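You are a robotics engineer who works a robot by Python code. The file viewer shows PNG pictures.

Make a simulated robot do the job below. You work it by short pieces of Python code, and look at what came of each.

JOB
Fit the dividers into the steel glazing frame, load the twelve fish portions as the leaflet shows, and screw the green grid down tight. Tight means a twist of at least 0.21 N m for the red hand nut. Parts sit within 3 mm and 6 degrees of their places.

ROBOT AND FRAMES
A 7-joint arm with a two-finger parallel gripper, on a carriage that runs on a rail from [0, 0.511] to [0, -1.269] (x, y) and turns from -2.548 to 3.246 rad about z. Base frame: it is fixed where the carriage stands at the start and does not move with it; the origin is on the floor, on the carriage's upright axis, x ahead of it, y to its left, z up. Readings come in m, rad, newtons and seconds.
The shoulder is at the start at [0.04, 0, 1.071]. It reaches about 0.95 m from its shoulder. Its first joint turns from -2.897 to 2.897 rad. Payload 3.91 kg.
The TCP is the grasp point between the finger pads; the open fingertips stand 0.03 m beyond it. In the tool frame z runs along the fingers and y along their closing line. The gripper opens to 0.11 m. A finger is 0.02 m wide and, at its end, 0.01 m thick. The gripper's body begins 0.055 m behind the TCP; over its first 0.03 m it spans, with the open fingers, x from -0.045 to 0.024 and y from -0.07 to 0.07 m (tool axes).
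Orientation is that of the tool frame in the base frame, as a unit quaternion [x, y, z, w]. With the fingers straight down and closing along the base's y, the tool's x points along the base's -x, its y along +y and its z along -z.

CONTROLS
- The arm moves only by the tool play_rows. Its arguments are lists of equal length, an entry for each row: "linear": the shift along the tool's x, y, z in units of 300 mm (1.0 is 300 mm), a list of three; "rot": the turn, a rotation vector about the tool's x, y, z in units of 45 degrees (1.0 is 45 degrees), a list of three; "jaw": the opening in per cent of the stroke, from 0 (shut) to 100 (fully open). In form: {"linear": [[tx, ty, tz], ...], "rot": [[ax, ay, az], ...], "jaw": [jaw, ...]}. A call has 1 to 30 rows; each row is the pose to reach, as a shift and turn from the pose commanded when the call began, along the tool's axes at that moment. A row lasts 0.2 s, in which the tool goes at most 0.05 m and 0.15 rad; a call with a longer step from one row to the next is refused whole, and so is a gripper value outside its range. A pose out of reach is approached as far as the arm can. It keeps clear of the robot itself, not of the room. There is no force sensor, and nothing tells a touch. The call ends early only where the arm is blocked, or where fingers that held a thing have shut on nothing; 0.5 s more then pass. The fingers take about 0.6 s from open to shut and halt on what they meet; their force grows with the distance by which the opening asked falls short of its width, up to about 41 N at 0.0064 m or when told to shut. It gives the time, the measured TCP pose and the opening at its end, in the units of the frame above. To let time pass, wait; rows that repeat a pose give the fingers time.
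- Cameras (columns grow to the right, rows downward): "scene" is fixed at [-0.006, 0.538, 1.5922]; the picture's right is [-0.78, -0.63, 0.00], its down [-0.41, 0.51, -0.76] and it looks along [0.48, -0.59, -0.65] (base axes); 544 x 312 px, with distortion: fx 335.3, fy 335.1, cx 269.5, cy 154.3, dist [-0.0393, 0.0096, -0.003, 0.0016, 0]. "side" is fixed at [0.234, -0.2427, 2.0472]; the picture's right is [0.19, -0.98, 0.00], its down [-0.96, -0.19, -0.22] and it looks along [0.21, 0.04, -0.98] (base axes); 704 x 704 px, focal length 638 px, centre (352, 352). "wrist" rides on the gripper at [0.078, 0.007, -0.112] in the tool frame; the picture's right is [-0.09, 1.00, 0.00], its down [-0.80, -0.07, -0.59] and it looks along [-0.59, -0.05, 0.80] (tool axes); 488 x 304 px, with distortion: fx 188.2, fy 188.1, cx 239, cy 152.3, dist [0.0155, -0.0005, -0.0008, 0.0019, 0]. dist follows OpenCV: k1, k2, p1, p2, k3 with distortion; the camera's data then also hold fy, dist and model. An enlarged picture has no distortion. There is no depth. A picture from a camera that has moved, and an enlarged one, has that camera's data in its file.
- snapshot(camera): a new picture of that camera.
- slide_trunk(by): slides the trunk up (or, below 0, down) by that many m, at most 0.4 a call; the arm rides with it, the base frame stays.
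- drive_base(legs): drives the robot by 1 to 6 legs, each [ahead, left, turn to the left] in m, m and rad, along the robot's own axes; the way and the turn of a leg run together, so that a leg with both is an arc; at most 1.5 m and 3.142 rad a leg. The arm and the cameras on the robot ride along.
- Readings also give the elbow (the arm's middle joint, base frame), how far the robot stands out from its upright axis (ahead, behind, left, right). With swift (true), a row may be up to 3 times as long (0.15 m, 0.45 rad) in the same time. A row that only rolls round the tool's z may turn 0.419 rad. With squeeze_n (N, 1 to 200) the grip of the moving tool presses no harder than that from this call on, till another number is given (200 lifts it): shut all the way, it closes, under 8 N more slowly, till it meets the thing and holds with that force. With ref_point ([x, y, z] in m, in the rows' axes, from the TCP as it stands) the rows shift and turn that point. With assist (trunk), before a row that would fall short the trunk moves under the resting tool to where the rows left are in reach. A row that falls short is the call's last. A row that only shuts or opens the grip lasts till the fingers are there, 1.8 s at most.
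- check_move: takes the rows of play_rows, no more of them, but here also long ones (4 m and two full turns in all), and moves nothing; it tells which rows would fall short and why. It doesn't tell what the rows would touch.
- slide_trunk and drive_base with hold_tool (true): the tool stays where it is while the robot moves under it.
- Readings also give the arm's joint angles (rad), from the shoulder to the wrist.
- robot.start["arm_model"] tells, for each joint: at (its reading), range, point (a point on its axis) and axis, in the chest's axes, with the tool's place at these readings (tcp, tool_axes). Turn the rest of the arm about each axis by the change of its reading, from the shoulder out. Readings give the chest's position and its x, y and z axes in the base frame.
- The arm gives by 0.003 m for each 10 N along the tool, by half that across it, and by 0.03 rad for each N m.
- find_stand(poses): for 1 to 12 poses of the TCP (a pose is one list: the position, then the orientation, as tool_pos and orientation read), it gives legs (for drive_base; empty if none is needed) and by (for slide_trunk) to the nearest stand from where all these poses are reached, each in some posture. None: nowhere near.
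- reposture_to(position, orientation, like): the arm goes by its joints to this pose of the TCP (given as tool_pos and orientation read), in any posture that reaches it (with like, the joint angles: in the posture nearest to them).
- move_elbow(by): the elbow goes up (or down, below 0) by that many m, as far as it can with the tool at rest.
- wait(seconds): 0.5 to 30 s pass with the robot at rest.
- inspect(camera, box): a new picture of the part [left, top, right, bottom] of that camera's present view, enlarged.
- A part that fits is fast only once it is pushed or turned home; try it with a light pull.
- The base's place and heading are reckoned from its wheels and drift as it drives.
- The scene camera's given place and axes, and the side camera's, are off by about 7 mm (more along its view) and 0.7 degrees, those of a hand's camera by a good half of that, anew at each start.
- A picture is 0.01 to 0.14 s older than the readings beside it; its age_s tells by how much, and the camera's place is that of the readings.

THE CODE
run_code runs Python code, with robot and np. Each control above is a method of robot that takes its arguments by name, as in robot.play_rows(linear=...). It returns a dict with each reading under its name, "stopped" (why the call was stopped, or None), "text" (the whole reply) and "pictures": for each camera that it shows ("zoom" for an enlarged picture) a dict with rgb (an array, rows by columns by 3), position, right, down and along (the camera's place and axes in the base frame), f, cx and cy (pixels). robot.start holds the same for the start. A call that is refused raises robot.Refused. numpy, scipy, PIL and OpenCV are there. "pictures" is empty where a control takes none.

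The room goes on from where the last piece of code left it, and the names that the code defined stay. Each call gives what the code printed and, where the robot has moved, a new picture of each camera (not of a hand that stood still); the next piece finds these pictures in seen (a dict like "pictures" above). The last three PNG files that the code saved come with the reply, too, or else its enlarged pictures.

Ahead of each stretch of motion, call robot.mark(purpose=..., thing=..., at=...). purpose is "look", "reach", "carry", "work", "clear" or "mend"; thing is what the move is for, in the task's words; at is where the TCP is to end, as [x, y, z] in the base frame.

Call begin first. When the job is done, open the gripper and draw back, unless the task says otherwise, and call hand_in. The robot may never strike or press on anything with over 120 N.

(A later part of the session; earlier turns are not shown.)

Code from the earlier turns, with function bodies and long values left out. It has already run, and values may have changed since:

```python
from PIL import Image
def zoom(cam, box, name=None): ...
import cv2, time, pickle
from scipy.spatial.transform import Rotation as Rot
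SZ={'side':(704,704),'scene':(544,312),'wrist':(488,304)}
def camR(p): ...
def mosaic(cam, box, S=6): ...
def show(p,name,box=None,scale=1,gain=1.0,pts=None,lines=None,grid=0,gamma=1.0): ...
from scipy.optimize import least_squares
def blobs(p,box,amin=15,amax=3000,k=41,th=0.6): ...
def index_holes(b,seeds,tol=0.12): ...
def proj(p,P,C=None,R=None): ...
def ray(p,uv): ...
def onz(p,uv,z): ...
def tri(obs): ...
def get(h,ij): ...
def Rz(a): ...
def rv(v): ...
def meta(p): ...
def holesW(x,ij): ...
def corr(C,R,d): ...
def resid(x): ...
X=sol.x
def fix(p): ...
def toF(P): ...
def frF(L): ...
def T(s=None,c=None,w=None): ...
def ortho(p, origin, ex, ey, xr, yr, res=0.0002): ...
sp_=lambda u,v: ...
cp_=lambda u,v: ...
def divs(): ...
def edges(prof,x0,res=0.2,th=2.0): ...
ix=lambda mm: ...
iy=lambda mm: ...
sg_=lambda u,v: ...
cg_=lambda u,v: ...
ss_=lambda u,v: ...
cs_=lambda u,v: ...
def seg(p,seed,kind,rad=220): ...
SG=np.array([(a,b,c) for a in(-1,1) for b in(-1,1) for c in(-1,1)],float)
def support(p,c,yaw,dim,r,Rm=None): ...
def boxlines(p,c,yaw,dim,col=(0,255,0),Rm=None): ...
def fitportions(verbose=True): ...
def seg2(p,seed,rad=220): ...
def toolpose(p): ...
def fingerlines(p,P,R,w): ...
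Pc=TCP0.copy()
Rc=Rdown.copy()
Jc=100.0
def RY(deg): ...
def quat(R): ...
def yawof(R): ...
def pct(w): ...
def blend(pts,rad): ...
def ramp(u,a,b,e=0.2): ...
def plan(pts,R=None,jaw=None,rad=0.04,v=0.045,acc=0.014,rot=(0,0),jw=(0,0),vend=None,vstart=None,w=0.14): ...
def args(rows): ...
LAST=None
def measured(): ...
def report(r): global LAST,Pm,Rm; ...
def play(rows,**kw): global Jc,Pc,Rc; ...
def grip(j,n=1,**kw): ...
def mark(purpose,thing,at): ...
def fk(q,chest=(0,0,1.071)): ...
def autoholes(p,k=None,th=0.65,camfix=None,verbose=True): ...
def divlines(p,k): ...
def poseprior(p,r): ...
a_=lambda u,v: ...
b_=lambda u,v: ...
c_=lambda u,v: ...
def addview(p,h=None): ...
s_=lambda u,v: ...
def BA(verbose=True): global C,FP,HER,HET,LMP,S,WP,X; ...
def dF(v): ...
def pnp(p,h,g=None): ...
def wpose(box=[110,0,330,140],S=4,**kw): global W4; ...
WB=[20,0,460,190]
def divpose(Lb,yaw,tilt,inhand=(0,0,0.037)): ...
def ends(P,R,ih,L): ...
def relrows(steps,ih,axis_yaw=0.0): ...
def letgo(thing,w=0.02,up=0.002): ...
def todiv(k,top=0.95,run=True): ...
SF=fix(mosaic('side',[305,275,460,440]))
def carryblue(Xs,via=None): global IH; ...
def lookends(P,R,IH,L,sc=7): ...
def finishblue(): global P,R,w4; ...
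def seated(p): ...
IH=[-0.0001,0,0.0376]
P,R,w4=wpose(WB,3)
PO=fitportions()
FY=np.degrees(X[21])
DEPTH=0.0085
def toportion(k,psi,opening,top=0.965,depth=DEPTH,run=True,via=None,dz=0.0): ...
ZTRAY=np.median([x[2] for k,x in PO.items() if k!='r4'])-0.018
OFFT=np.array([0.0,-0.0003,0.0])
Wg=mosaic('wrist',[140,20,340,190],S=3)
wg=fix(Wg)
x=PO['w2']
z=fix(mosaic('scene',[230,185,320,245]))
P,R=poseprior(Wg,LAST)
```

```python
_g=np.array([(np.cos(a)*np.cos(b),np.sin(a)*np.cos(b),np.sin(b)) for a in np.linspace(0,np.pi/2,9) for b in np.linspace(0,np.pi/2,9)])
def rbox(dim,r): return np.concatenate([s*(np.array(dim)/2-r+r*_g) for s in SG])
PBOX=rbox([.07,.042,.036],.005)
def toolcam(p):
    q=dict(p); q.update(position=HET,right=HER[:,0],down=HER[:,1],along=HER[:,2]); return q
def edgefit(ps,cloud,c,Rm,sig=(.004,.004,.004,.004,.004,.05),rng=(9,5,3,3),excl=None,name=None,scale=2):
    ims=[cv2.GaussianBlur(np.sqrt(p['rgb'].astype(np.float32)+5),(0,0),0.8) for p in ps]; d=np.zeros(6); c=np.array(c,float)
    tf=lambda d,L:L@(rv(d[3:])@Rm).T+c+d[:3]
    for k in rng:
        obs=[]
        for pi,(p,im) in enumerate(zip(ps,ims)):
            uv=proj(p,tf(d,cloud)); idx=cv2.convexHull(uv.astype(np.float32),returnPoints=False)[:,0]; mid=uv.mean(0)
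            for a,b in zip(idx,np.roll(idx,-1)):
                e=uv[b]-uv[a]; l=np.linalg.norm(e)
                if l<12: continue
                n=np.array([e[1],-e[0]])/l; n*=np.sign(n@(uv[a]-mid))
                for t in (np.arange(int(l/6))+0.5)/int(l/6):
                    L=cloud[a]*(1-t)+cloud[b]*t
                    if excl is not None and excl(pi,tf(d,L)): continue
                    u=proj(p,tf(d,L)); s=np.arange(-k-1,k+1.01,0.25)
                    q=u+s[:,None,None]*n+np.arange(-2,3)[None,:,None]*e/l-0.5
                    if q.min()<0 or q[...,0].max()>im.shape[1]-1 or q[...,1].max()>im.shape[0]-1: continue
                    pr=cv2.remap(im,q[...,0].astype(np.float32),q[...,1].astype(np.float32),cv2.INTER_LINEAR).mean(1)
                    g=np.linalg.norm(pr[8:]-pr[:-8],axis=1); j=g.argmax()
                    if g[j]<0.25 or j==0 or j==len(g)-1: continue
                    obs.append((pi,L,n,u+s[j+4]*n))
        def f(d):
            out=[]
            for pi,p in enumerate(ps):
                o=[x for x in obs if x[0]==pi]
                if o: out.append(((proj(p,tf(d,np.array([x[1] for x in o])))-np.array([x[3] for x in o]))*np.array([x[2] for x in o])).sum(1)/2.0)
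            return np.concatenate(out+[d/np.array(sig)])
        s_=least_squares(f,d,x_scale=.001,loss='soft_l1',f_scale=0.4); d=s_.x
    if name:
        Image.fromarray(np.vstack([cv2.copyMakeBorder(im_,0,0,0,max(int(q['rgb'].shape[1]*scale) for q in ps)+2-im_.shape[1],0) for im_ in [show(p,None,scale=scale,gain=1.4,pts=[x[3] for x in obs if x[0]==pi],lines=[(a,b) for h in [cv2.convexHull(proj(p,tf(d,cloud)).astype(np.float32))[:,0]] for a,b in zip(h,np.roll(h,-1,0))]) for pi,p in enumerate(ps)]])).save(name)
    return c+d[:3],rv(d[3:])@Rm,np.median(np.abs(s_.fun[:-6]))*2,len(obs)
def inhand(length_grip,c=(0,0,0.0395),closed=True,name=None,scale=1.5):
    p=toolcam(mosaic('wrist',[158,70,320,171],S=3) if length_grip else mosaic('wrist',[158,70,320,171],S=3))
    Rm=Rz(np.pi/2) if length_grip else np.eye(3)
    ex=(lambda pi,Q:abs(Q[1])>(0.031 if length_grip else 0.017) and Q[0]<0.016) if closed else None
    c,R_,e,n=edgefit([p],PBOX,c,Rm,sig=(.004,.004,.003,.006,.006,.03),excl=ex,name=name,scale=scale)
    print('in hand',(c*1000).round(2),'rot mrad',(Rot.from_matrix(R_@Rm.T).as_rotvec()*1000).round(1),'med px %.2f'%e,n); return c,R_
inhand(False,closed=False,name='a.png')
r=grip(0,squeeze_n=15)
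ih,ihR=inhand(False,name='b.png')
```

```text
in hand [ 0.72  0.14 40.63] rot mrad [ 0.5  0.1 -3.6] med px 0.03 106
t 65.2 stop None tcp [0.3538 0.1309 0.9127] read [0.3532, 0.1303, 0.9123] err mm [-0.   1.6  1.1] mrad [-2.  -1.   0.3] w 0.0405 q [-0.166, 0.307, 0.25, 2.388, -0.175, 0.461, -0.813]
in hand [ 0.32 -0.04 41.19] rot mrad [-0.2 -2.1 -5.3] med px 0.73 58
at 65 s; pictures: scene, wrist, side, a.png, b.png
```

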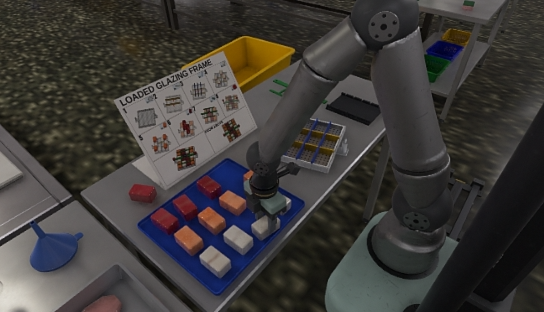

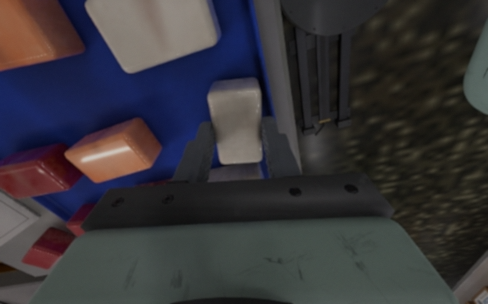

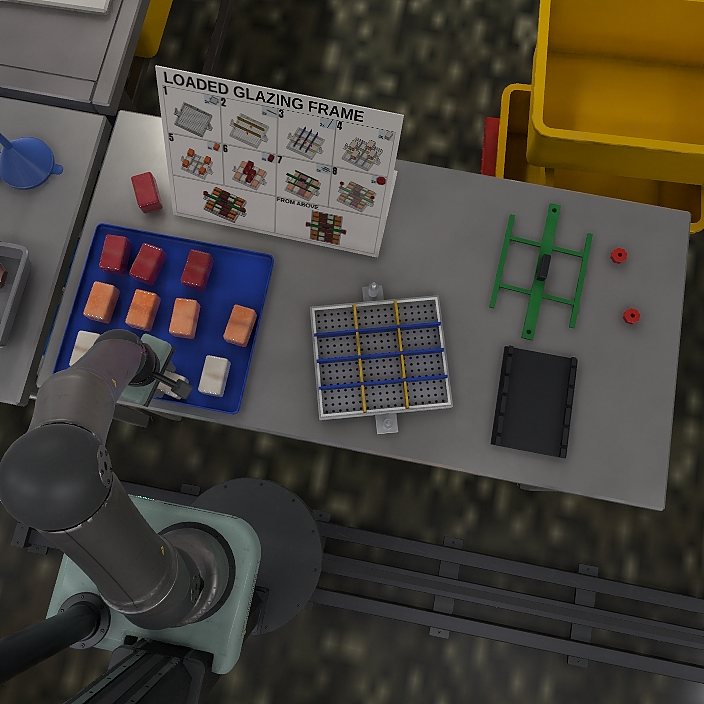

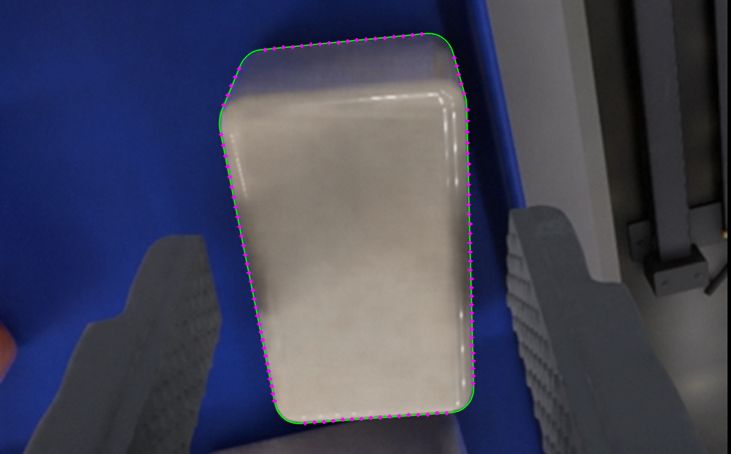

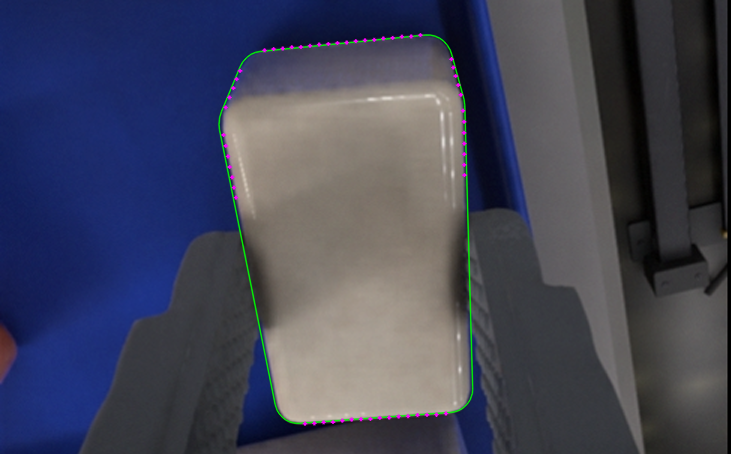

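```python
COL={'w':'white','o':'orange','r':'red'}
OFFF=np.array([0.0,-0.0005,0.0002])
def carryportion(k,cell,yaw,ih,top=0.985,via=None,**kw):
    R=RY(FY+yaw); Ph=frF([cell[0],cell[1],0.018+0.030])-R@ih-OFFF
    mark('carry',COL[k[0]]+' fish portion',Ph-[0,0,0.03])
    pts=[[Pc[0],Pc[1],top]]+([via] if via is not None else [])+[[Ph[0],Ph[1],top],Ph]
    rad=[(top-Pc[2]-0.028,0.08)]+([0.08] if via is not None else [])+[(0.07,top-Ph[2]-0.006)]
    rows=plan(pts,R,rad=rad,rot=(0.055,0.03),vstart=(0.008,0.01),vend=(0.012,0.008))
    return play(rows,**kw)
def where(cell,ih,**kw):
    global P,R,w4
    P,R,w4=wpose(WB,3,**kw); a=toF(P+R@ih)-[cell[0],cell[1],0.018]; c=toF(Pc+OFFF+Rc@ih)-[cell[0],cell[1],0.018]
    print('off place mm: seen',(a*1000).round(2),'commanded',(c*1000).round(2),'fingertips z %.1f'%(toF(P)[2]*1000-30)); return a,c
ih=np.array([0.0007,0,0.0406]); cell=(0.0255,0.079)
r=carryportion('w2',cell,90,ih,squeeze_n=9)
a,c=where(cell,ih); inhand(False,ih,name='a.png')
```

```text
t 68.4 stop None tcp [ 0.4825 -0.1707  0.9445] read [0.4818, -0.171, 0.9444] err mm [ 0.6 -0.8 -0. ] mrad [-3.5 -1.7 -1.8] w 0.0405 q [0.435, 0.473, 0.082, 1.943, -0.059, 0.728, -2.176]
holes 89 offset mm [0.17 0.87] area 20.0
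pnp rms 0.11 tcp in frame [25.78 78.32 87.94] yaw 90.03 tilt [-0.5 -1.9] vs cmd [ 0.66 -1.75 -0.46]
off place mm: seen [ 0.26 -1.46 29.34] commanded [ 0.  0. 30.] fingertips z 57.9
in hand [ 0.17 -0.05 41.73] rot mrad [ 0.  -2.  -4.4] med px 0.52 58
at 68 s; pictures: scene, wrist, side, a.png
```

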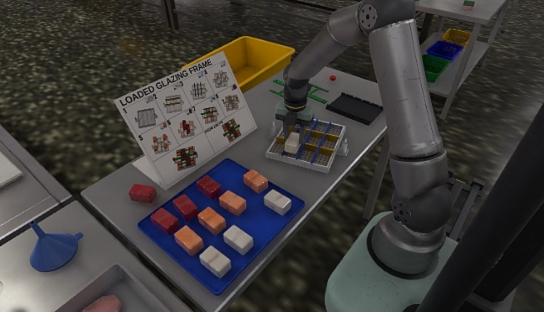

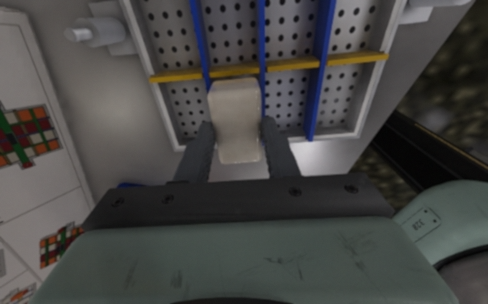

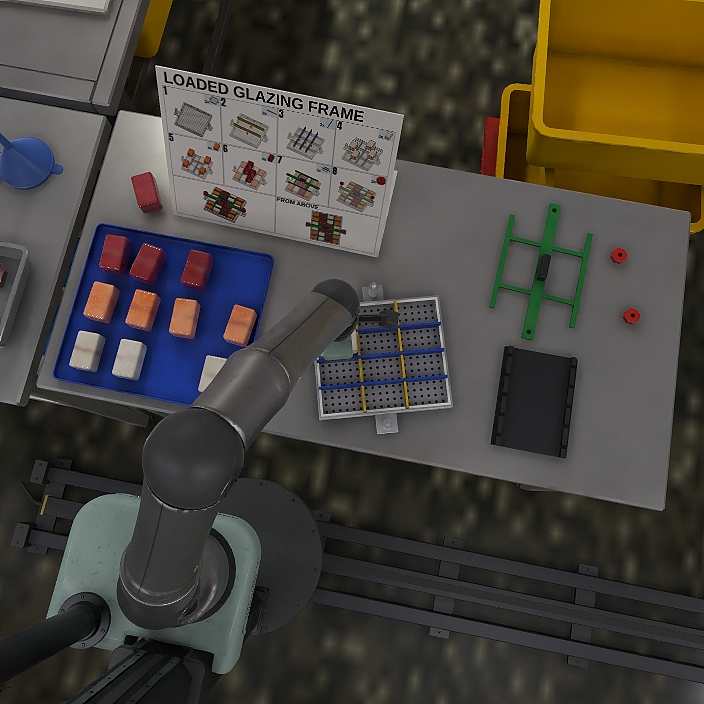

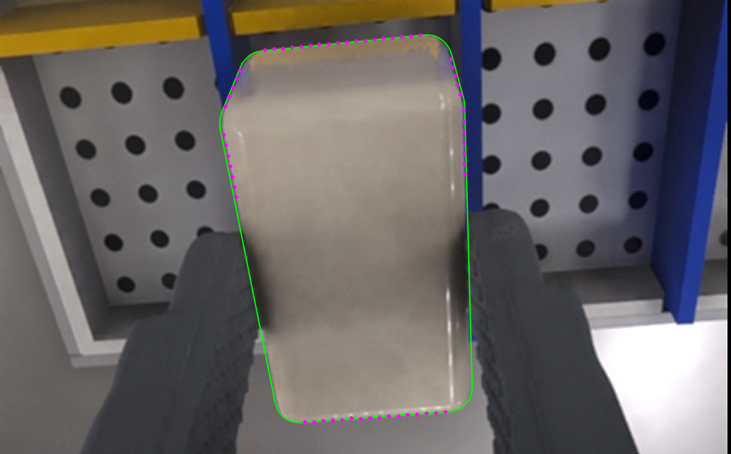

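```python
def lower(a,c,zleft=0.0,gain=0.6):
    e=gain*a+(1-gain)*c; dz=-(0.5*(a[2]+c[2])-zleft); p0=Pc.copy()
    fr=[(0.6,0.1),(1,0.33),(1,0.63),(1,0.87),(1,1)] if dz<-0.025 else [(0.6,0.14),(1,0.47),(1,0.82),(1,1)]
    return play([(p0+dF([-e[0]*s,-e[1]*s,dz*t]),Rc,Jc) for s,t in fr])
ih=np.array([0.0006,0,0.041]); a[2]-=0.0004; c[2]-=0.0004
r=lower(a,c,0.0)
a,c=where(cell,ih)
def release(k,w):
    mark('clear',COL[k[0]]+' fish portion',Pc+[0,0,0.05]); return grip(pct(w))
if np.hypot(*a[:2])<0.0015:
    release('w2',0.05)
    ih2,_=inhand(False,ih,closed=False,name='a.png'); where(cell,ih2)
```

```text
t 69.7 stop None tcp [ 0.4806 -0.17    0.9152] read [0.4819, -0.1691, 0.915] err mm [-0.9 -0.9 -0.1] mrad [-3.3 -2.6 -1.1] w 0.0405 q [0.431, 0.52, 0.08, 1.965, -0.068, 0.656, -2.168]
holes 87 offset mm [0.22 0.19] area 20.3
pnp rms 0.14 tcp in frame [24.24 80.06 59.32] yaw 90.00 tilt [ 0.1 -2.1] vs cmd [-0.91 -1.31  0.19]
off place mm: seen [-1.26  0.37  0.32] commanded [-0.15  0.98  0.33] fingertips z 29.3
t 70.3 stop None tcp [ 0.4799 -0.1682  0.9154] read [0.481, -0.1691, 0.9153] err mm [-1.6  0.9  0.2] mrad [-3.1 -1.9 -0.7] w 0.0493 q [0.431, 0.518, 0.08, 1.967, -0.068, 0.654, -2.166]
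in hand [-1.54 -0.16 42.73] rot mrad [ 0.3 -0.  -0.6] med px 0.21 85
holes 84 offset mm [0.42 1.18] area 20.1
pnp rms 0.13 tcp in frame [23.8  81.08 59.51] yaw 90.00 tilt [ 0.5 -2.6] vs cmd [-1.62 -0.46  0.38]
off place mm: seen [-1.52  3.51 -1.22] commanded [ 0.    3.11 -1.4 ] fingertips z 29.5
at 70 s; pictures: scene, wrist, side, a.png
```

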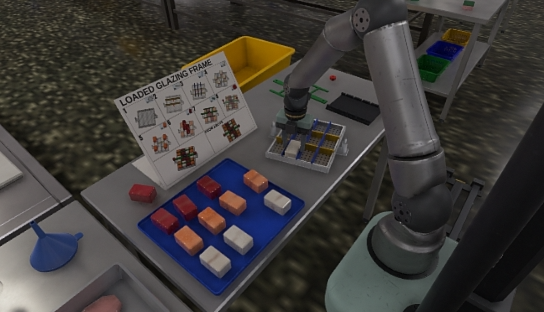

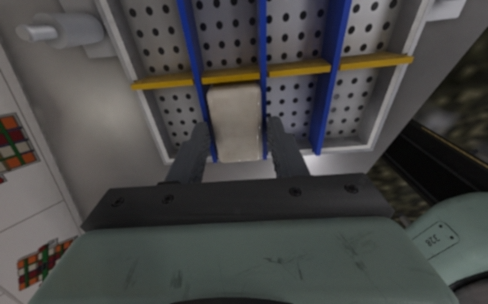

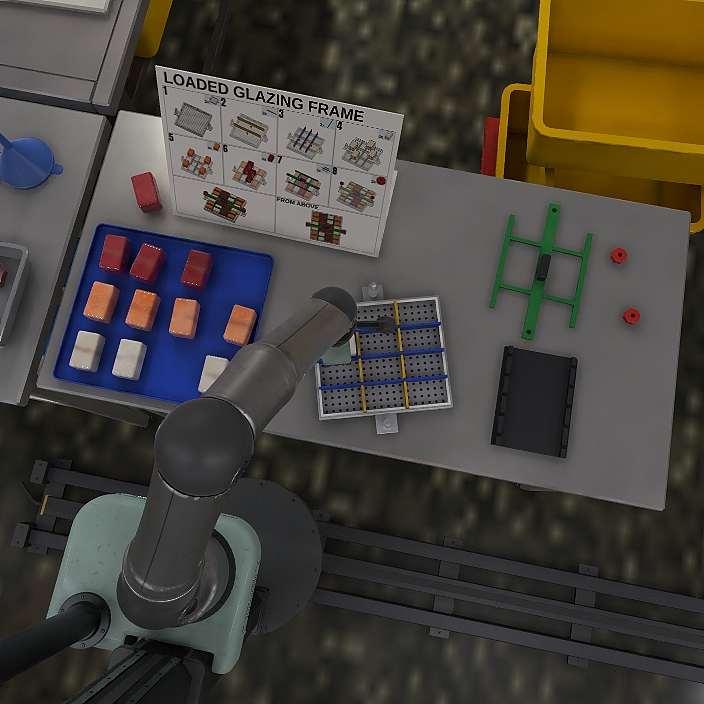

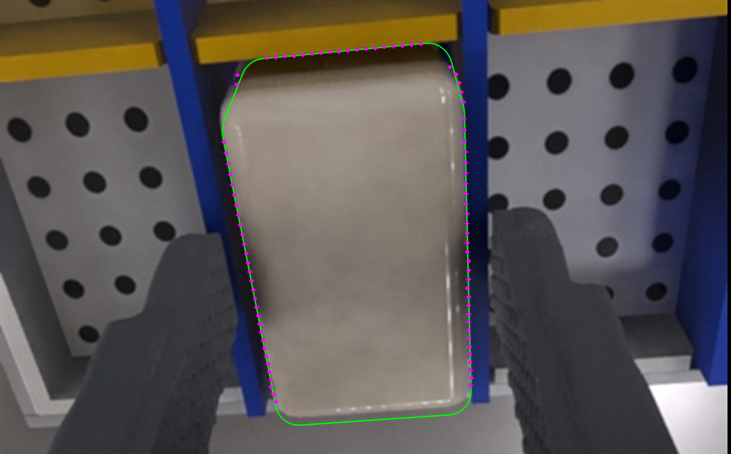

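```python
def zoomat(cam,Pw,frac=6):
    base=fix(dict(robot.start['pictures'][cam],cam=cam)); u=proj(base,Pw); W_,H_=SZ[cam]; w,h=int(W_/frac),int(H_/frac)
    x0,y0=int(u[0]-w/2),int(u[1]-h/2)
    return fix(dict(zoom(cam,[x0,y0,x0+w,y0+h]),cam=cam))
def outline(p,cloud,c,Rm,col=(0,255,0)):
    h=cv2.convexHull(proj(p,cloud@Rm.T+c).astype(np.float32))[:,0]; return [(a,b,col) for a,b in zip(h,np.roll(h,-1,0))]
RP=Rz(X[21]+np.pi/2)
cc=frF([*cell,0.018]); z=zoomat('scene',cc); v=proj(z,cc)
show(z,'a.png',[v[0]-110,v[1]-100,v[0]+110,v[1]+90],5,gain=1.6,lines=outline(z,PBOX,frF([cell[0]-.0013,cell[1]+.0004,0.018]),RP))
```

```text
at 70 s; pictures: a.png
```

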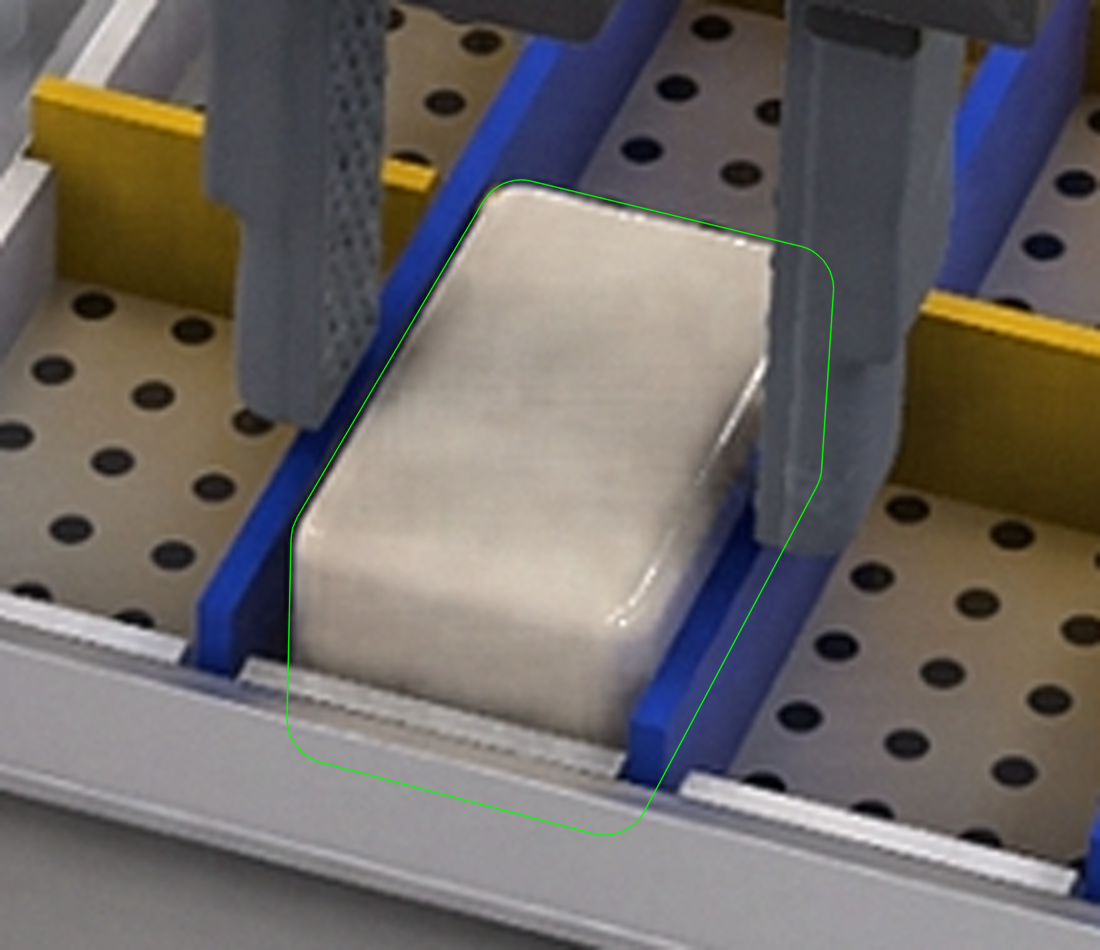

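```python
PLACED={'w2':cell}
def checkframe(name='c.png',keys=None):
    global SF
    SF=fix(mosaic('side',[305,285,460,425],S=4.5)); out={}; L=[]
    for k,cl in PLACED.items():
        if keys and k not in keys: continue
        c0=frF([*cl,0.018])
        c_,R_,e,n=edgefit([SF],PBOX,c0,RP,sig=(.003,.003,.00005,.0002,.0002,.03),rng=(5,3,2),excl=lambda pi,Q:Q[2]<X[20]+0.029)
        d=(toF(c_)-[*cl,0.018])*1000; out[k]=d; L+=outline(SF,PBOX[PBOX[:,2]>0],c_,R_)
        print(k,cl,'off mm',d[:2].round(2),'deg %.1f'%np.degrees(Rot.from_matrix(R_@RP.T).as_rotvec()[2]),'px %.2f'%e,n)
    show(SF,name,scale=1.8,gain=1.2,lines=L); return out
r=toportion('w1',0,0.056)
ih,ihR=inhand(False,closed=False,name='a.png',scale=1)
checkframe()
```

```text
t 74.8 stop None tcp [0.3836 0.0417 0.9134] read [0.3837, 0.0432, 0.9135] err mm [ 1.5 -1.5  1.7] mrad [-1.6 -3.1 -0.5] w 0.0557 q [-0.232, 0.305, -0.119, 2.372, 0.08, 0.464, 0.045]
in hand [ 0.76  0.79 41.17] rot mrad [ 0.6 -0.1  0.8] med px 0.24 106
w2 (0.0255, 0.079) off mm [-1.73  0.75] deg 0.1 px 0.20 48
at 75 s; pictures: scene, wrist, side, a.png, c.png
```

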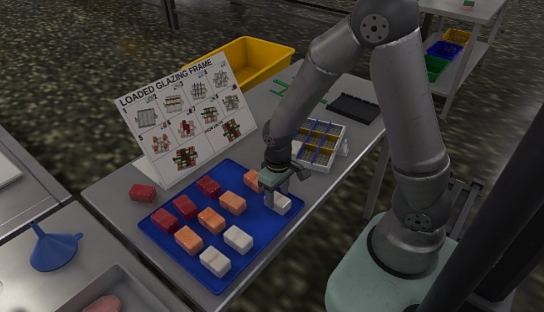

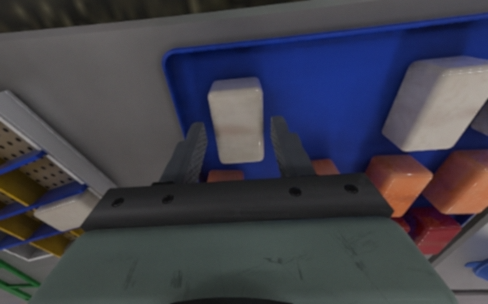

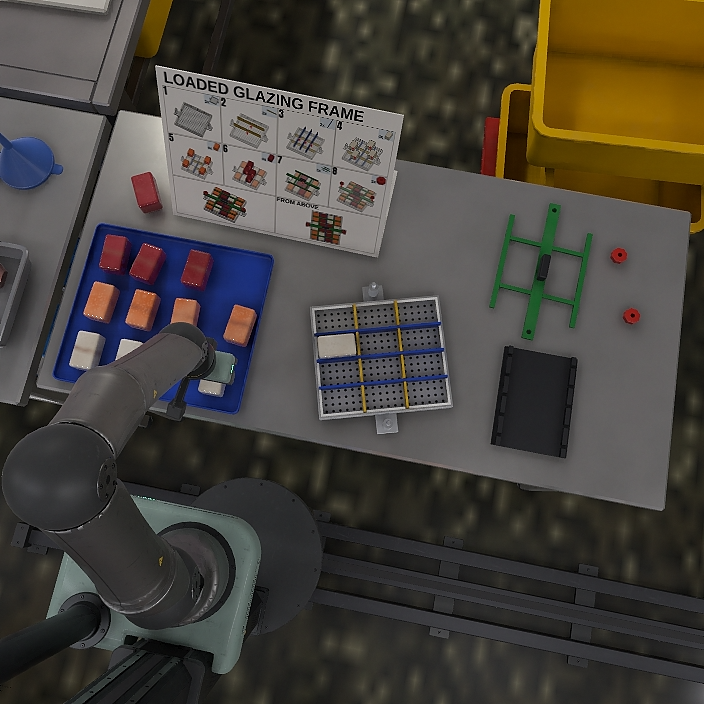

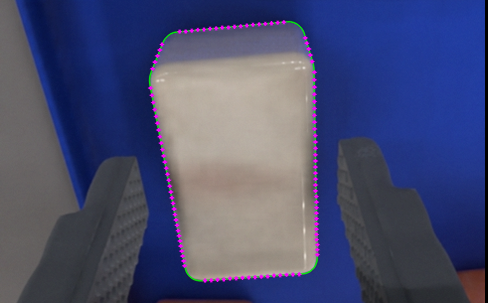

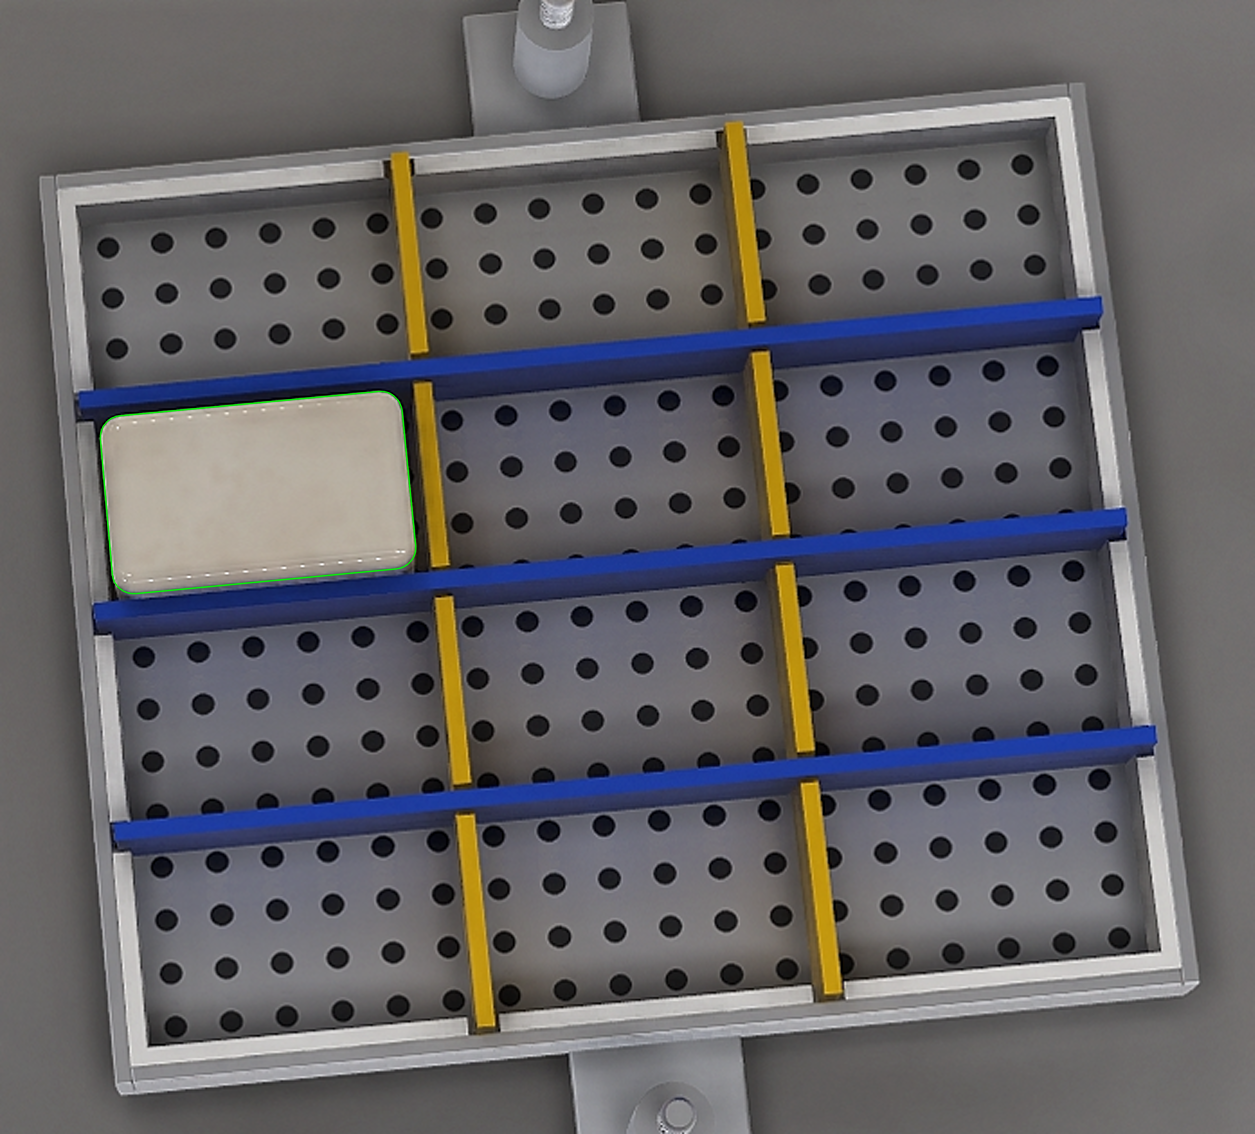

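```python
OFFT=np.array([0.0003,-0.0003,0.001]); OFFF=np.array([0.0,-0.0007,0.0002])
def take(ih,length_grip,want=0.0398,sq=9):
    w0=0.07 if length_grip else 0.042; dz=ih[2]-want; ih=ih.copy()
    assert abs(ih[0])<0.004 and abs(ih[1])<0.004 and abs(dz)<0.004
    if abs(dz)>0.0009:
        p=Pc-[0,0,dz]; r=play([(p,Rc,pct(w0+0.006)),(p,Rc,0)],squeeze_n=sq); ih[2]=want
    else: r=grip(0,squeeze_n=sq)
    assert w0-0.004<r['gripper_width']<w0+0.001
    global PBOX
    full=PBOX; w=r['gripper_width']
    PBOX=rbox([w,.042,.036] if length_grip else [.07,w,.036],.005)
    try: ih2,_=inhand(length_grip,[ih[0],0,ih[2]],name='a.png',scale=1)
    finally: PBOX=full
    return np.array([ih2[0],0,ih2[2]+0.0002]) if np.abs(ih2-[ih[0],0,ih[2]]).max()<0.002 else np.array([ih[0],0,ih[2]+0.0002])
def setdown(k,cell,yaw,ih,w,zleft=0.0,aim=(0,0),**kw):
    global a,c
    tg=(cell[0]+aim[0],cell[1]+aim[1])
    carryportion(k,tg,yaw,ih,**kw)
    a,c=where(tg,ih); assert np.abs(a-c).max()<0.004
    lower(a,c,zleft+0.0003); a,c=where(tg,ih)
    if np.hypot(*a[:2])>0.0012 or a[2]>zleft+0.0013:
        assert np.hypot(*a[:2])<0.004 and a[2]<zleft+0.003
        play([(Pc+dF([-0.85*a[0],-0.85*a[1],-max(a[2]-zleft-0.0002,0)]),Rc,Jc)]); a,c=where(tg,ih)
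    assert np.hypot(*a[:2])<0.0017
    release(k,w); PLACED[k]=cell
ih=take(ih,False)
setdown('w1',(0.0765,0),-90,ih,0.049)
```

```text
t 76.1 stop None tcp [0.3829 0.0424 0.9113] read [0.3822, 0.0417, 0.911] err mm [ 0.8 -0.8  1.1] mrad [-0.7 -3.5 -1.2] w 0.0409 q [-0.23, 0.309, -0.117, 2.375, 0.08, 0.461, 0.044]
in hand [ 0.27 -0.02 39.53] rot mrad [ 0.5  0.6 -0.9] med px 0.25 57
t 79.9 stop None tcp [ 0.5527 -0.231   0.9433] read [0.5523, -0.23, 0.9435] err mm [-0.9  0.8 -0.3] mrad [1.  5.2 1.9] w 0.0406 q [0.11, 0.703, -0.449, 1.604, 0.358, 0.922, 0.595]
holes 81 offset mm [-0.75  0.66] area 18.9
pnp rms 0.10 tcp in frame [76.71  0.96 87.24] yaw -89.88 tilt [-4.   0.5] vs cmd [-0.15  0.54 -0.29]
off place mm: seen [ 0.05  1.25 29.51] commanded [-0.  0. 30.] fingertips z 57.2
t 81.3 stop None tcp [ 0.5528 -0.2345  0.9157] read [0.5538, -0.2333, 0.9144] err mm [-1.  -1.9  1.4] mrad [-0.9  6.1  1.3] w 0.0406 q [0.127, 0.749, -0.429, 1.613, 0.377, 0.869, 0.579]
holes 68 offset mm [-1.66 -0.96] area 19.0
pnp rms 0.13 tcp in frame [76.14 -1.27 58.73] yaw -89.89 tilt [-4.4 -0.2] vs cmd [-0.25 -1.03  0.65]
off place mm: seen [-0.54 -1.    0.99] commanded [-0.03 -0.75  0.55] fingertips z 28.7
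t 81.8 stop None tcp [ 0.5528 -0.2346  0.9157] read [0.5537, -0.2334, 0.9144] err mm [-1.  -2.1  1.5] mrad [-1.   5.9  1.2] w 0.0488 q [0.127, 0.749, -0.429, 1.613, 0.377, 0.869, 0.578]
at 82 s; pictures: scene, wrist, side, a.png
```

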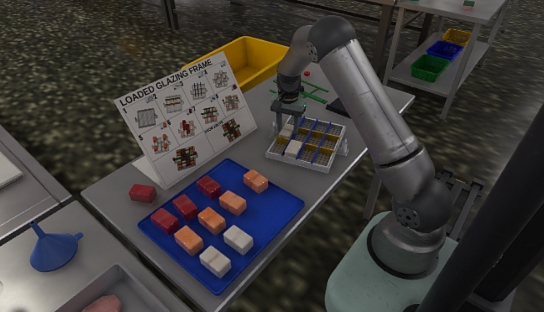

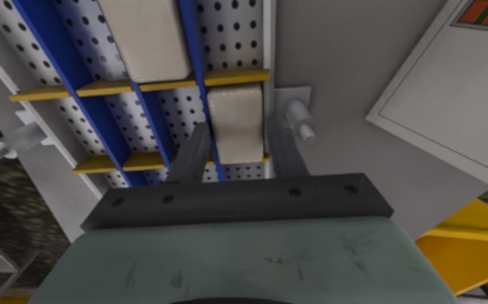

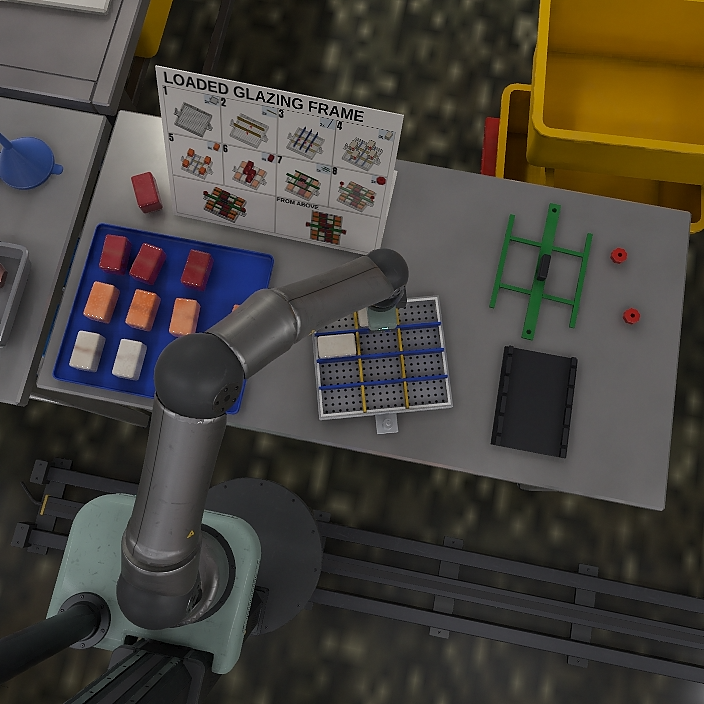

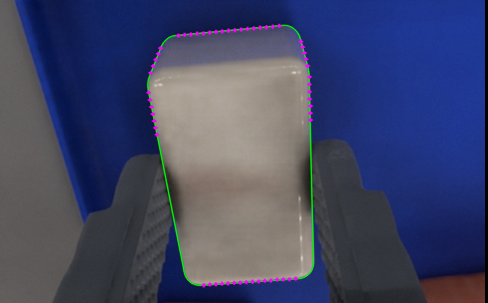

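```python
r=toportion('w3',0,0.056)
ih,ihR=inhand(False,closed=False)
checkframe(None)
ih=take(ih,False)
setdown('w3',(-0.0255,-0.079),-90,ih,0.049)
```

```text
t 85.7 stop None tcp [0.3824 0.2047 0.9103] read [0.3822, 0.2057, 0.9103] err mm [ 0.6 -2.6 -0.3] mrad [-4.2 -1.7 -1.4] w 0.0547 q [-0.588, 0.405, -0.052, 2.203, 0.033, 0.536, 0.515]
in hand [ 0.56  1.64 38.75] rot mrad [ 0.  -0.1 -1.2] med px 0.02 107
w2 (0.0255, 0.079) off mm [-1.73  0.76] deg 0.2 px 0.23 48
w1 (0.0765, 0) off mm [-0.75 -0.94] deg 0.2 px 0.01 35
t 86.9 stop None tcp [0.3831 0.2064 0.9139] read [0.3829, 0.206, 0.9112] err mm [ 1.2 -0.8  2.3] mrad [-2.9 -1.4 -1.5] w 0.0405 q [-0.59, 0.4, -0.051, 2.203, 0.033, 0.539, 0.517]
in hand [ 0.28 -0.01 40.32] rot mrad [0.5 1.7 3.3] med px 0.52 57
t 91.0 stop None tcp [ 0.4789 -0.3398  0.9446] read [0.4793, -0.3384, 0.9435] err mm [ 0.6 -3.2  0.2] mrad [2.7 4.1 0.9] w 0.0405 q [0.307, 0.693, -0.496, 1.637, 0.393, 0.915, 0.333]
holes 78 offset mm [-1.2  -0.52] area 19.7
pnp rms 0.09 tcp in frame [-24.54 -81.05  88.72] yaw -89.96 tilt [-2.6  1.4] vs cmd [ 1.43 -2.13  0.4 ]
off place mm: seen [ 0.86 -1.72 30.2 ] commanded [-0. -0. 30.] fingertips z 58.7
t 92.5 stop None tcp [ 0.4771 -0.3365  0.9156] read [0.4778, -0.3357, 0.915] err mm [-0.4 -0.7  1. ] mrad [1.9 2.6 1.1] w 0.0405 q [0.318, 0.733, -0.473, 1.663, 0.417, 0.85, 0.318]
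holes 77 offset mm [-0.96 -0.21] area 20.2
pnp rms 0.08 tcp in frame [-25.36 -78.09  58.72] yaw -89.97 tilt [-1.9  0.8] vs cmd [ 0.58 -0.36  0.2 ]
off place mm: seen [0.06 1.22 0.2 ] commanded [-0.52  1.03  0.2 ] fingertips z 28.7
t 93.0 stop None tcp [ 0.4771 -0.3375  0.9159] read [0.477, -0.336, 0.9156] err mm [-0.6 -0.8  1.2] mrad [-0.2  3.2  0.6] w 0.0405 q [0.319, 0.731, -0.473, 1.663, 0.415, 0.852, 0.314]
holes 77 offset mm [-0.4  -0.75] area 20.1
pnp rms 0.08 tcp in frame [-26.27 -78.57  59.29] yaw -89.94 tilt [-1.9  0.7] vs cmd [-0.4  -0.08  0.77]
off place mm: seen [-0.85  0.73  0.77] commanded [-0.57 -0.    0.2 ] fingertips z 29.3
t 93.6 stop None tcp [ 0.4771 -0.338   0.9154] read [0.4787, -0.336, 0.9146] err mm [-0.6 -1.2  0.8] mrad [0.6 2.5 1. ] w 0.0488 q [0.321, 0.733, -0.473, 1.66, 0.415, 0.853, 0.314]
at 94 s; pictures: scene, wrist, side, a.png
```

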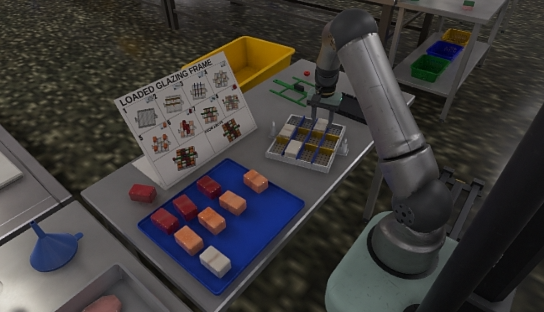

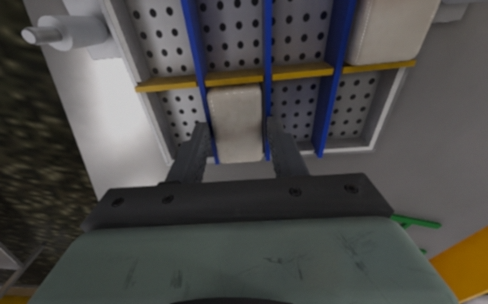

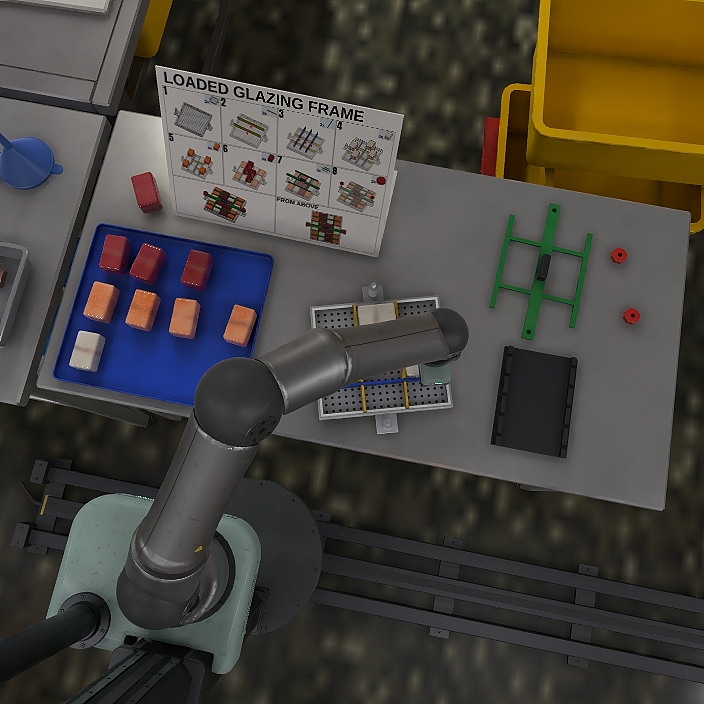

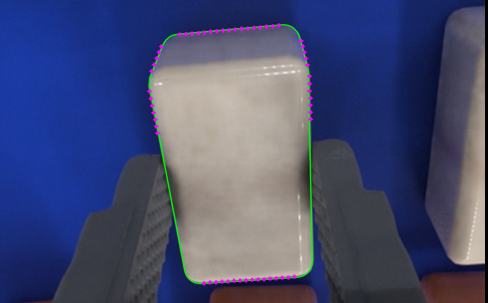

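```python
def lower(a,c,zleft=0.0):
    dz=-(0.3*a[2]+0.7*c[2]-zleft); p0=Pc.copy()
    fr=[(0.35,0.1),(0.45,0.33),(0.4,0.63),(0.33,0.87),(0.3,1)] if dz<-0.025 else [(0.35,0.14),(0.45,0.47),(0.36,0.82),(0.33,1)]
    return play([(p0+dF([-a[0]*s,-a[1]*s,dz*t]),Rc,Jc) for s,t in fr])
def take(ih,length_grip,want=0.0398,sq=9,tol=0.0013):
    w0=0.07 if length_grip else 0.042; dz=ih[2]-want; ih=ih.copy()
    assert abs(ih[0])<0.004 and abs(ih[1])<0.004 and abs(dz)<0.004
    if abs(dz)>tol:
        p=Pc-[0,0,0.6*dz]; r=play([(p,Rc,pct(w0+0.006)),(p,Rc,0)],squeeze_n=sq); ih[2]=want
    else: r=grip(0,squeeze_n=sq)
    assert w0-0.005<r['gripper_width']<w0+0.001
    global PBOX
    full=PBOX; w=r['gripper_width']+0.0005
    PBOX=rbox([w,.042,.036] if length_grip else [.07,w,.036],.005)
    try: ih2,_=inhand(length_grip,[ih[0],0,ih[2]],name='a.png',scale=1)
    finally: PBOX=full
    return np.array([ih2[0],0,ih2[2]+0.0002]) if np.abs(ih2-[ih[0],0,ih[2]]).max()<0.002 else np.array([ih[0],0,ih[2]+0.0002])
def setdown(k,cell,yaw,ih,w,zleft=0.0,aim=(0,0),**kw):
    global a,c
    tg=(cell[0]+aim[0],cell[1]+aim[1])
    carryportion(k,tg,yaw,ih,**kw)
    a,c=where(tg,ih); assert np.abs(a-c).max()<0.004
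    lower(a,c,zleft+0.0001); a,c=where(tg,ih)
    if np.hypot(*a[:2])>0.0015 or a[2]>zleft+0.0016:
        assert np.hypot(*a[:2])<0.004 and a[2]<zleft+0.003
        play([(Pc+dF([-0.75*a[0],-0.75*a[1],-0.75*max(a[2]-zleft-0.0002,0)]),Rc,Jc)]); a,c=where(tg,ih)
    assert np.hypot(*a[:2])<0.0017
    release(k,w); PLACED[k]=cell
r=toportion('w4',0,0.056)
ih,ihR=inhand(False,closed=False)
checkframe(None,['w3'])
ih=take(ih,False)
setdown('w4',(-0.0765,0),-90,ih,0.049)
```

```text
t 98.0 stop None tcp [0.384  0.2891 0.912 ] read [0.3841, 0.2888, 0.9103] err mm [ 2.3 -0.2  1.4] mrad [ 1.9  0.5 -2.1] w 0.0553 q [-0.754, 0.487, -0.065, 2.044, 0.054, 0.613, 0.654]
in hand [ 1.14  0.33 39.47] rot mrad [ 0.6 -0.5 -2. ] med px 0.24 106
w3 (-0.0255, -0.079) off mm [-0.91  0.36] deg 0.0 px 0.20 36
t 99.3 stop None tcp [0.384  0.2891 0.9121] read [0.3841, 0.2888, 0.9103] err mm [ 2.3 -0.2  1.5] mrad [ 1.7  0.6 -2.1] w 0.0409 q [-0.754, 0.487, -0.065, 2.044, 0.054, 0.613, 0.654]
in hand [ 0.94  0.02 39.82] rot mrad [ 0.3 -1.3 -3.6] med px 0.27 60
t 103.4 stop None tcp [ 0.4057 -0.2776  0.9439] read [0.4065, -0.2773, 0.9426] err mm [-1.4 -1.6 -0. ] mrad [-3.1  0.9 -0.2] w 0.0407 q [0.194, 0.503, -0.555, 1.993, 0.38, 0.745, 0.307]
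holes 85 offset mm [-0.45  0.89] area 20.0
pnp rms 0.10 tcp in frame [-77.65  -2.07  87.73] yaw -90.07 tilt [-1.3 -4.4] vs cmd [-0.78 -2.11 -0.09]
off place mm: seen [-1.2  -1.3  29.71] commanded [-0.  0. 30.] fingertips z 57.7
t 104.9 stop None tcp [ 0.4083 -0.2773  0.915 ] read [0.409, -0.2757, 0.9137] err mm [ 0.9 -1.8  0.8] mrad [-3.1 -2.3 -2.8] w 0.0407 q [0.222, 0.559, -0.517, 2.004, 0.424, 0.682, 0.278]
holes 78 offset mm [-0.2  -0.69] area 19.8
pnp rms 0.09 tcp in frame [-75.06  -1.39  58.43] yaw -90.08 tilt [-0.4 -4.9] vs cmd [ 1.27 -1.2   0.42]
off place mm: seen [ 1.42 -0.65  0.41] commanded [0.36 0.39 0.19] fingertips z 28.4
t 105.5 stop None tcp [ 0.4066 -0.2769  0.9145] read [0.4075, -0.2757, 0.9153] err mm [ 0.5 -1.5  0.5] mrad [-3.2 -1.3 -1.8] w 0.0407 q [0.222, 0.555, -0.517, 2.009, 0.424, 0.679, 0.276]
holes 80 offset mm [-0.35 -0.71] area 19.8
pnp rms 0.10 tcp in frame [-76.48  -0.41  57.91] yaw -90.06 tilt [-0.4 -5.1] vs cmd [ 0.8  -0.82  0.06]
off place mm: seen [ 0.01  0.33 -0.11] commanded [-0.71  0.88  0.03] fingertips z 27.9
t 106.1 stop None tcp [ 0.4067 -0.2768  0.9146] read [0.4076, -0.2757, 0.9154] err mm [ 0.5 -1.4  0.6] mrad [-3.2 -1.5 -1.7] w 0.0485 q [0.223, 0.555, -0.517, 2.009, 0.424, 0.679, 0.276]
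at 106 s; pictures: scene, wrist, side, a.png
```

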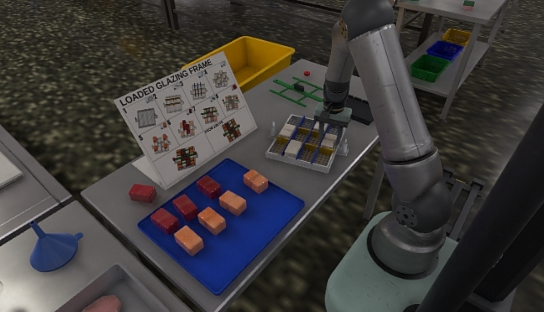

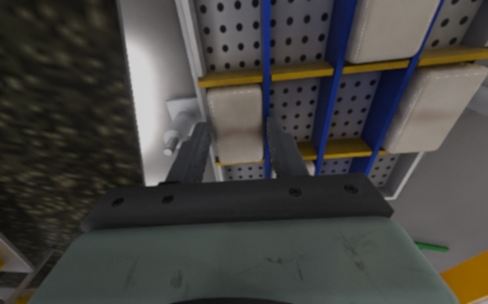

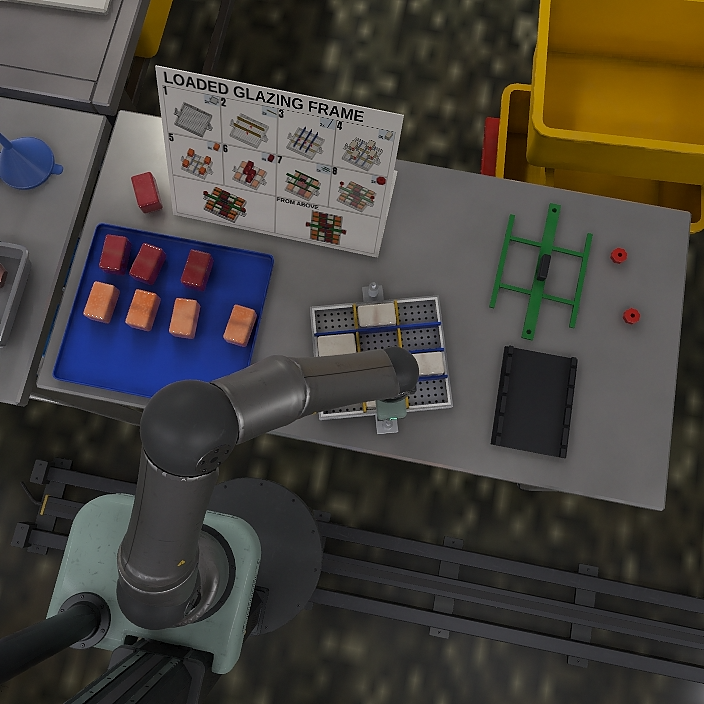

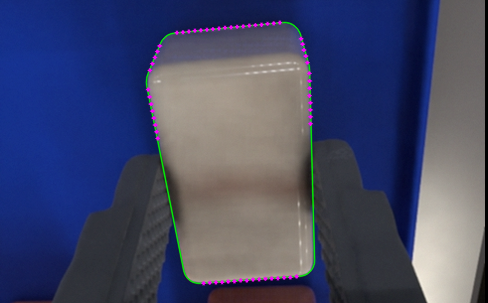

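```python
OFFF=np.array([0.0003,-0.0009,0.0003]); OFFT=np.array([0.0008,-0.0006,0.0008])
r=toportion('o1',0,0.056)
ih,ihR=inhand(False,closed=False)
checkframe('c.png')
ih=take(ih,False)
setdown('o1',(0.0765,-0.079),-90,ih,0.049)
```

```text
t 109.6 stop None tcp [0.4855 0.0194 0.9121] read [0.4853, 0.0201, 0.9112] err mm [0.2 0.9 1.3] mrad [-2.6  0.2 -4.2] w 0.0549 q [-0.225, 0.49, -0.216, 2.054, 0.173, 0.614, -0.003]
in hand [-0.98 -0.83 39.3 ] rot mrad [ 0.   0.2 -1.7] med px 0.22 105
w2 (0.0255, 0.079) off mm [-1.72  0.75] deg 0.2 px 0.21 48
w1 (0.0765, 0) off mm [-0.75 -0.94] deg 0.2 px 0.02 35
w3 (-0.0255, -0.079) off mm [-0.91  0.36] deg 0.0 px 0.20 36
w4 (-0.0765, 0) off mm [-0.08  0.59] deg -0.0 px 0.03 36
t 110.7 stop None tcp [0.4855 0.0179 0.9114] read [0.4857, 0.0201, 0.9109] err mm [ 0.2 -0.6  0.6] mrad [-3.4  0.8  3.9] w 0.041 q [-0.223, 0.492, -0.215, 2.053, 0.171, 0.614, -0.007]
in hand [-0.45 -0.02 39.02] rot mrad [-0.3 -0.1  0.7] med px 0.22 58
t 114.4 stop None tcp [ 0.5763 -0.3064  0.9444] read [0.5779, -0.3055, 0.943] err mm [0.7 0.2 1.3] mrad [-4.1  0.8  2.9] w 0.0409 q [0.213, 0.841, -0.504, 1.363, 0.428, 1.044, 0.49]
holes 37 offset mm [-1.29 -0.29] area 18.7
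pnp rms 0.09 tcp in frame [ 77.99 -77.52  87.54] yaw -89.85 tilt [-1.1 -3.3] vs cmd [1.43 0.51 0.62]
off place mm: seen [ 1.45  0.9  30.32] commanded [ 0.  0. 30.] fingertips z 57.5
t 115.7 stop None tcp [ 0.5748 -0.3072  0.9128] read [0.5763, -0.3065, 0.9121] err mm [-0.4 -0.2 -0.3] mrad [-1.8  1.4  1.6] w 0.0409 q [0.225, 0.881, -0.487, 1.379, 0.443, 0.988, 0.476]
holes 36 offset mm [-1.12  1.  ] area 18.9
pnp rms 0.18 tcp in frame [ 76.66 -78.6   56.75] yaw -89.88 tilt [-1.6 -4. ] vs cmd [ 0.8  -0.52 -0.17]
off place mm: seen [ 0.09 -0.21 -0.46] commanded [-0.43 -0.27  0.  ] fingertips z 26.8
t 116.2 stop None tcp [ 0.5751 -0.3069  0.9128] read [0.5767, -0.3062, 0.9121] err mm [-0.1  0.2 -0.3] mrad [-1.5  1.6  1.6] w 0.0491 q [0.223, 0.883, -0.487, 1.377, 0.443, 0.99, 0.478]
at 116 s; pictures: scene, wrist, side, c.png, a.png
```

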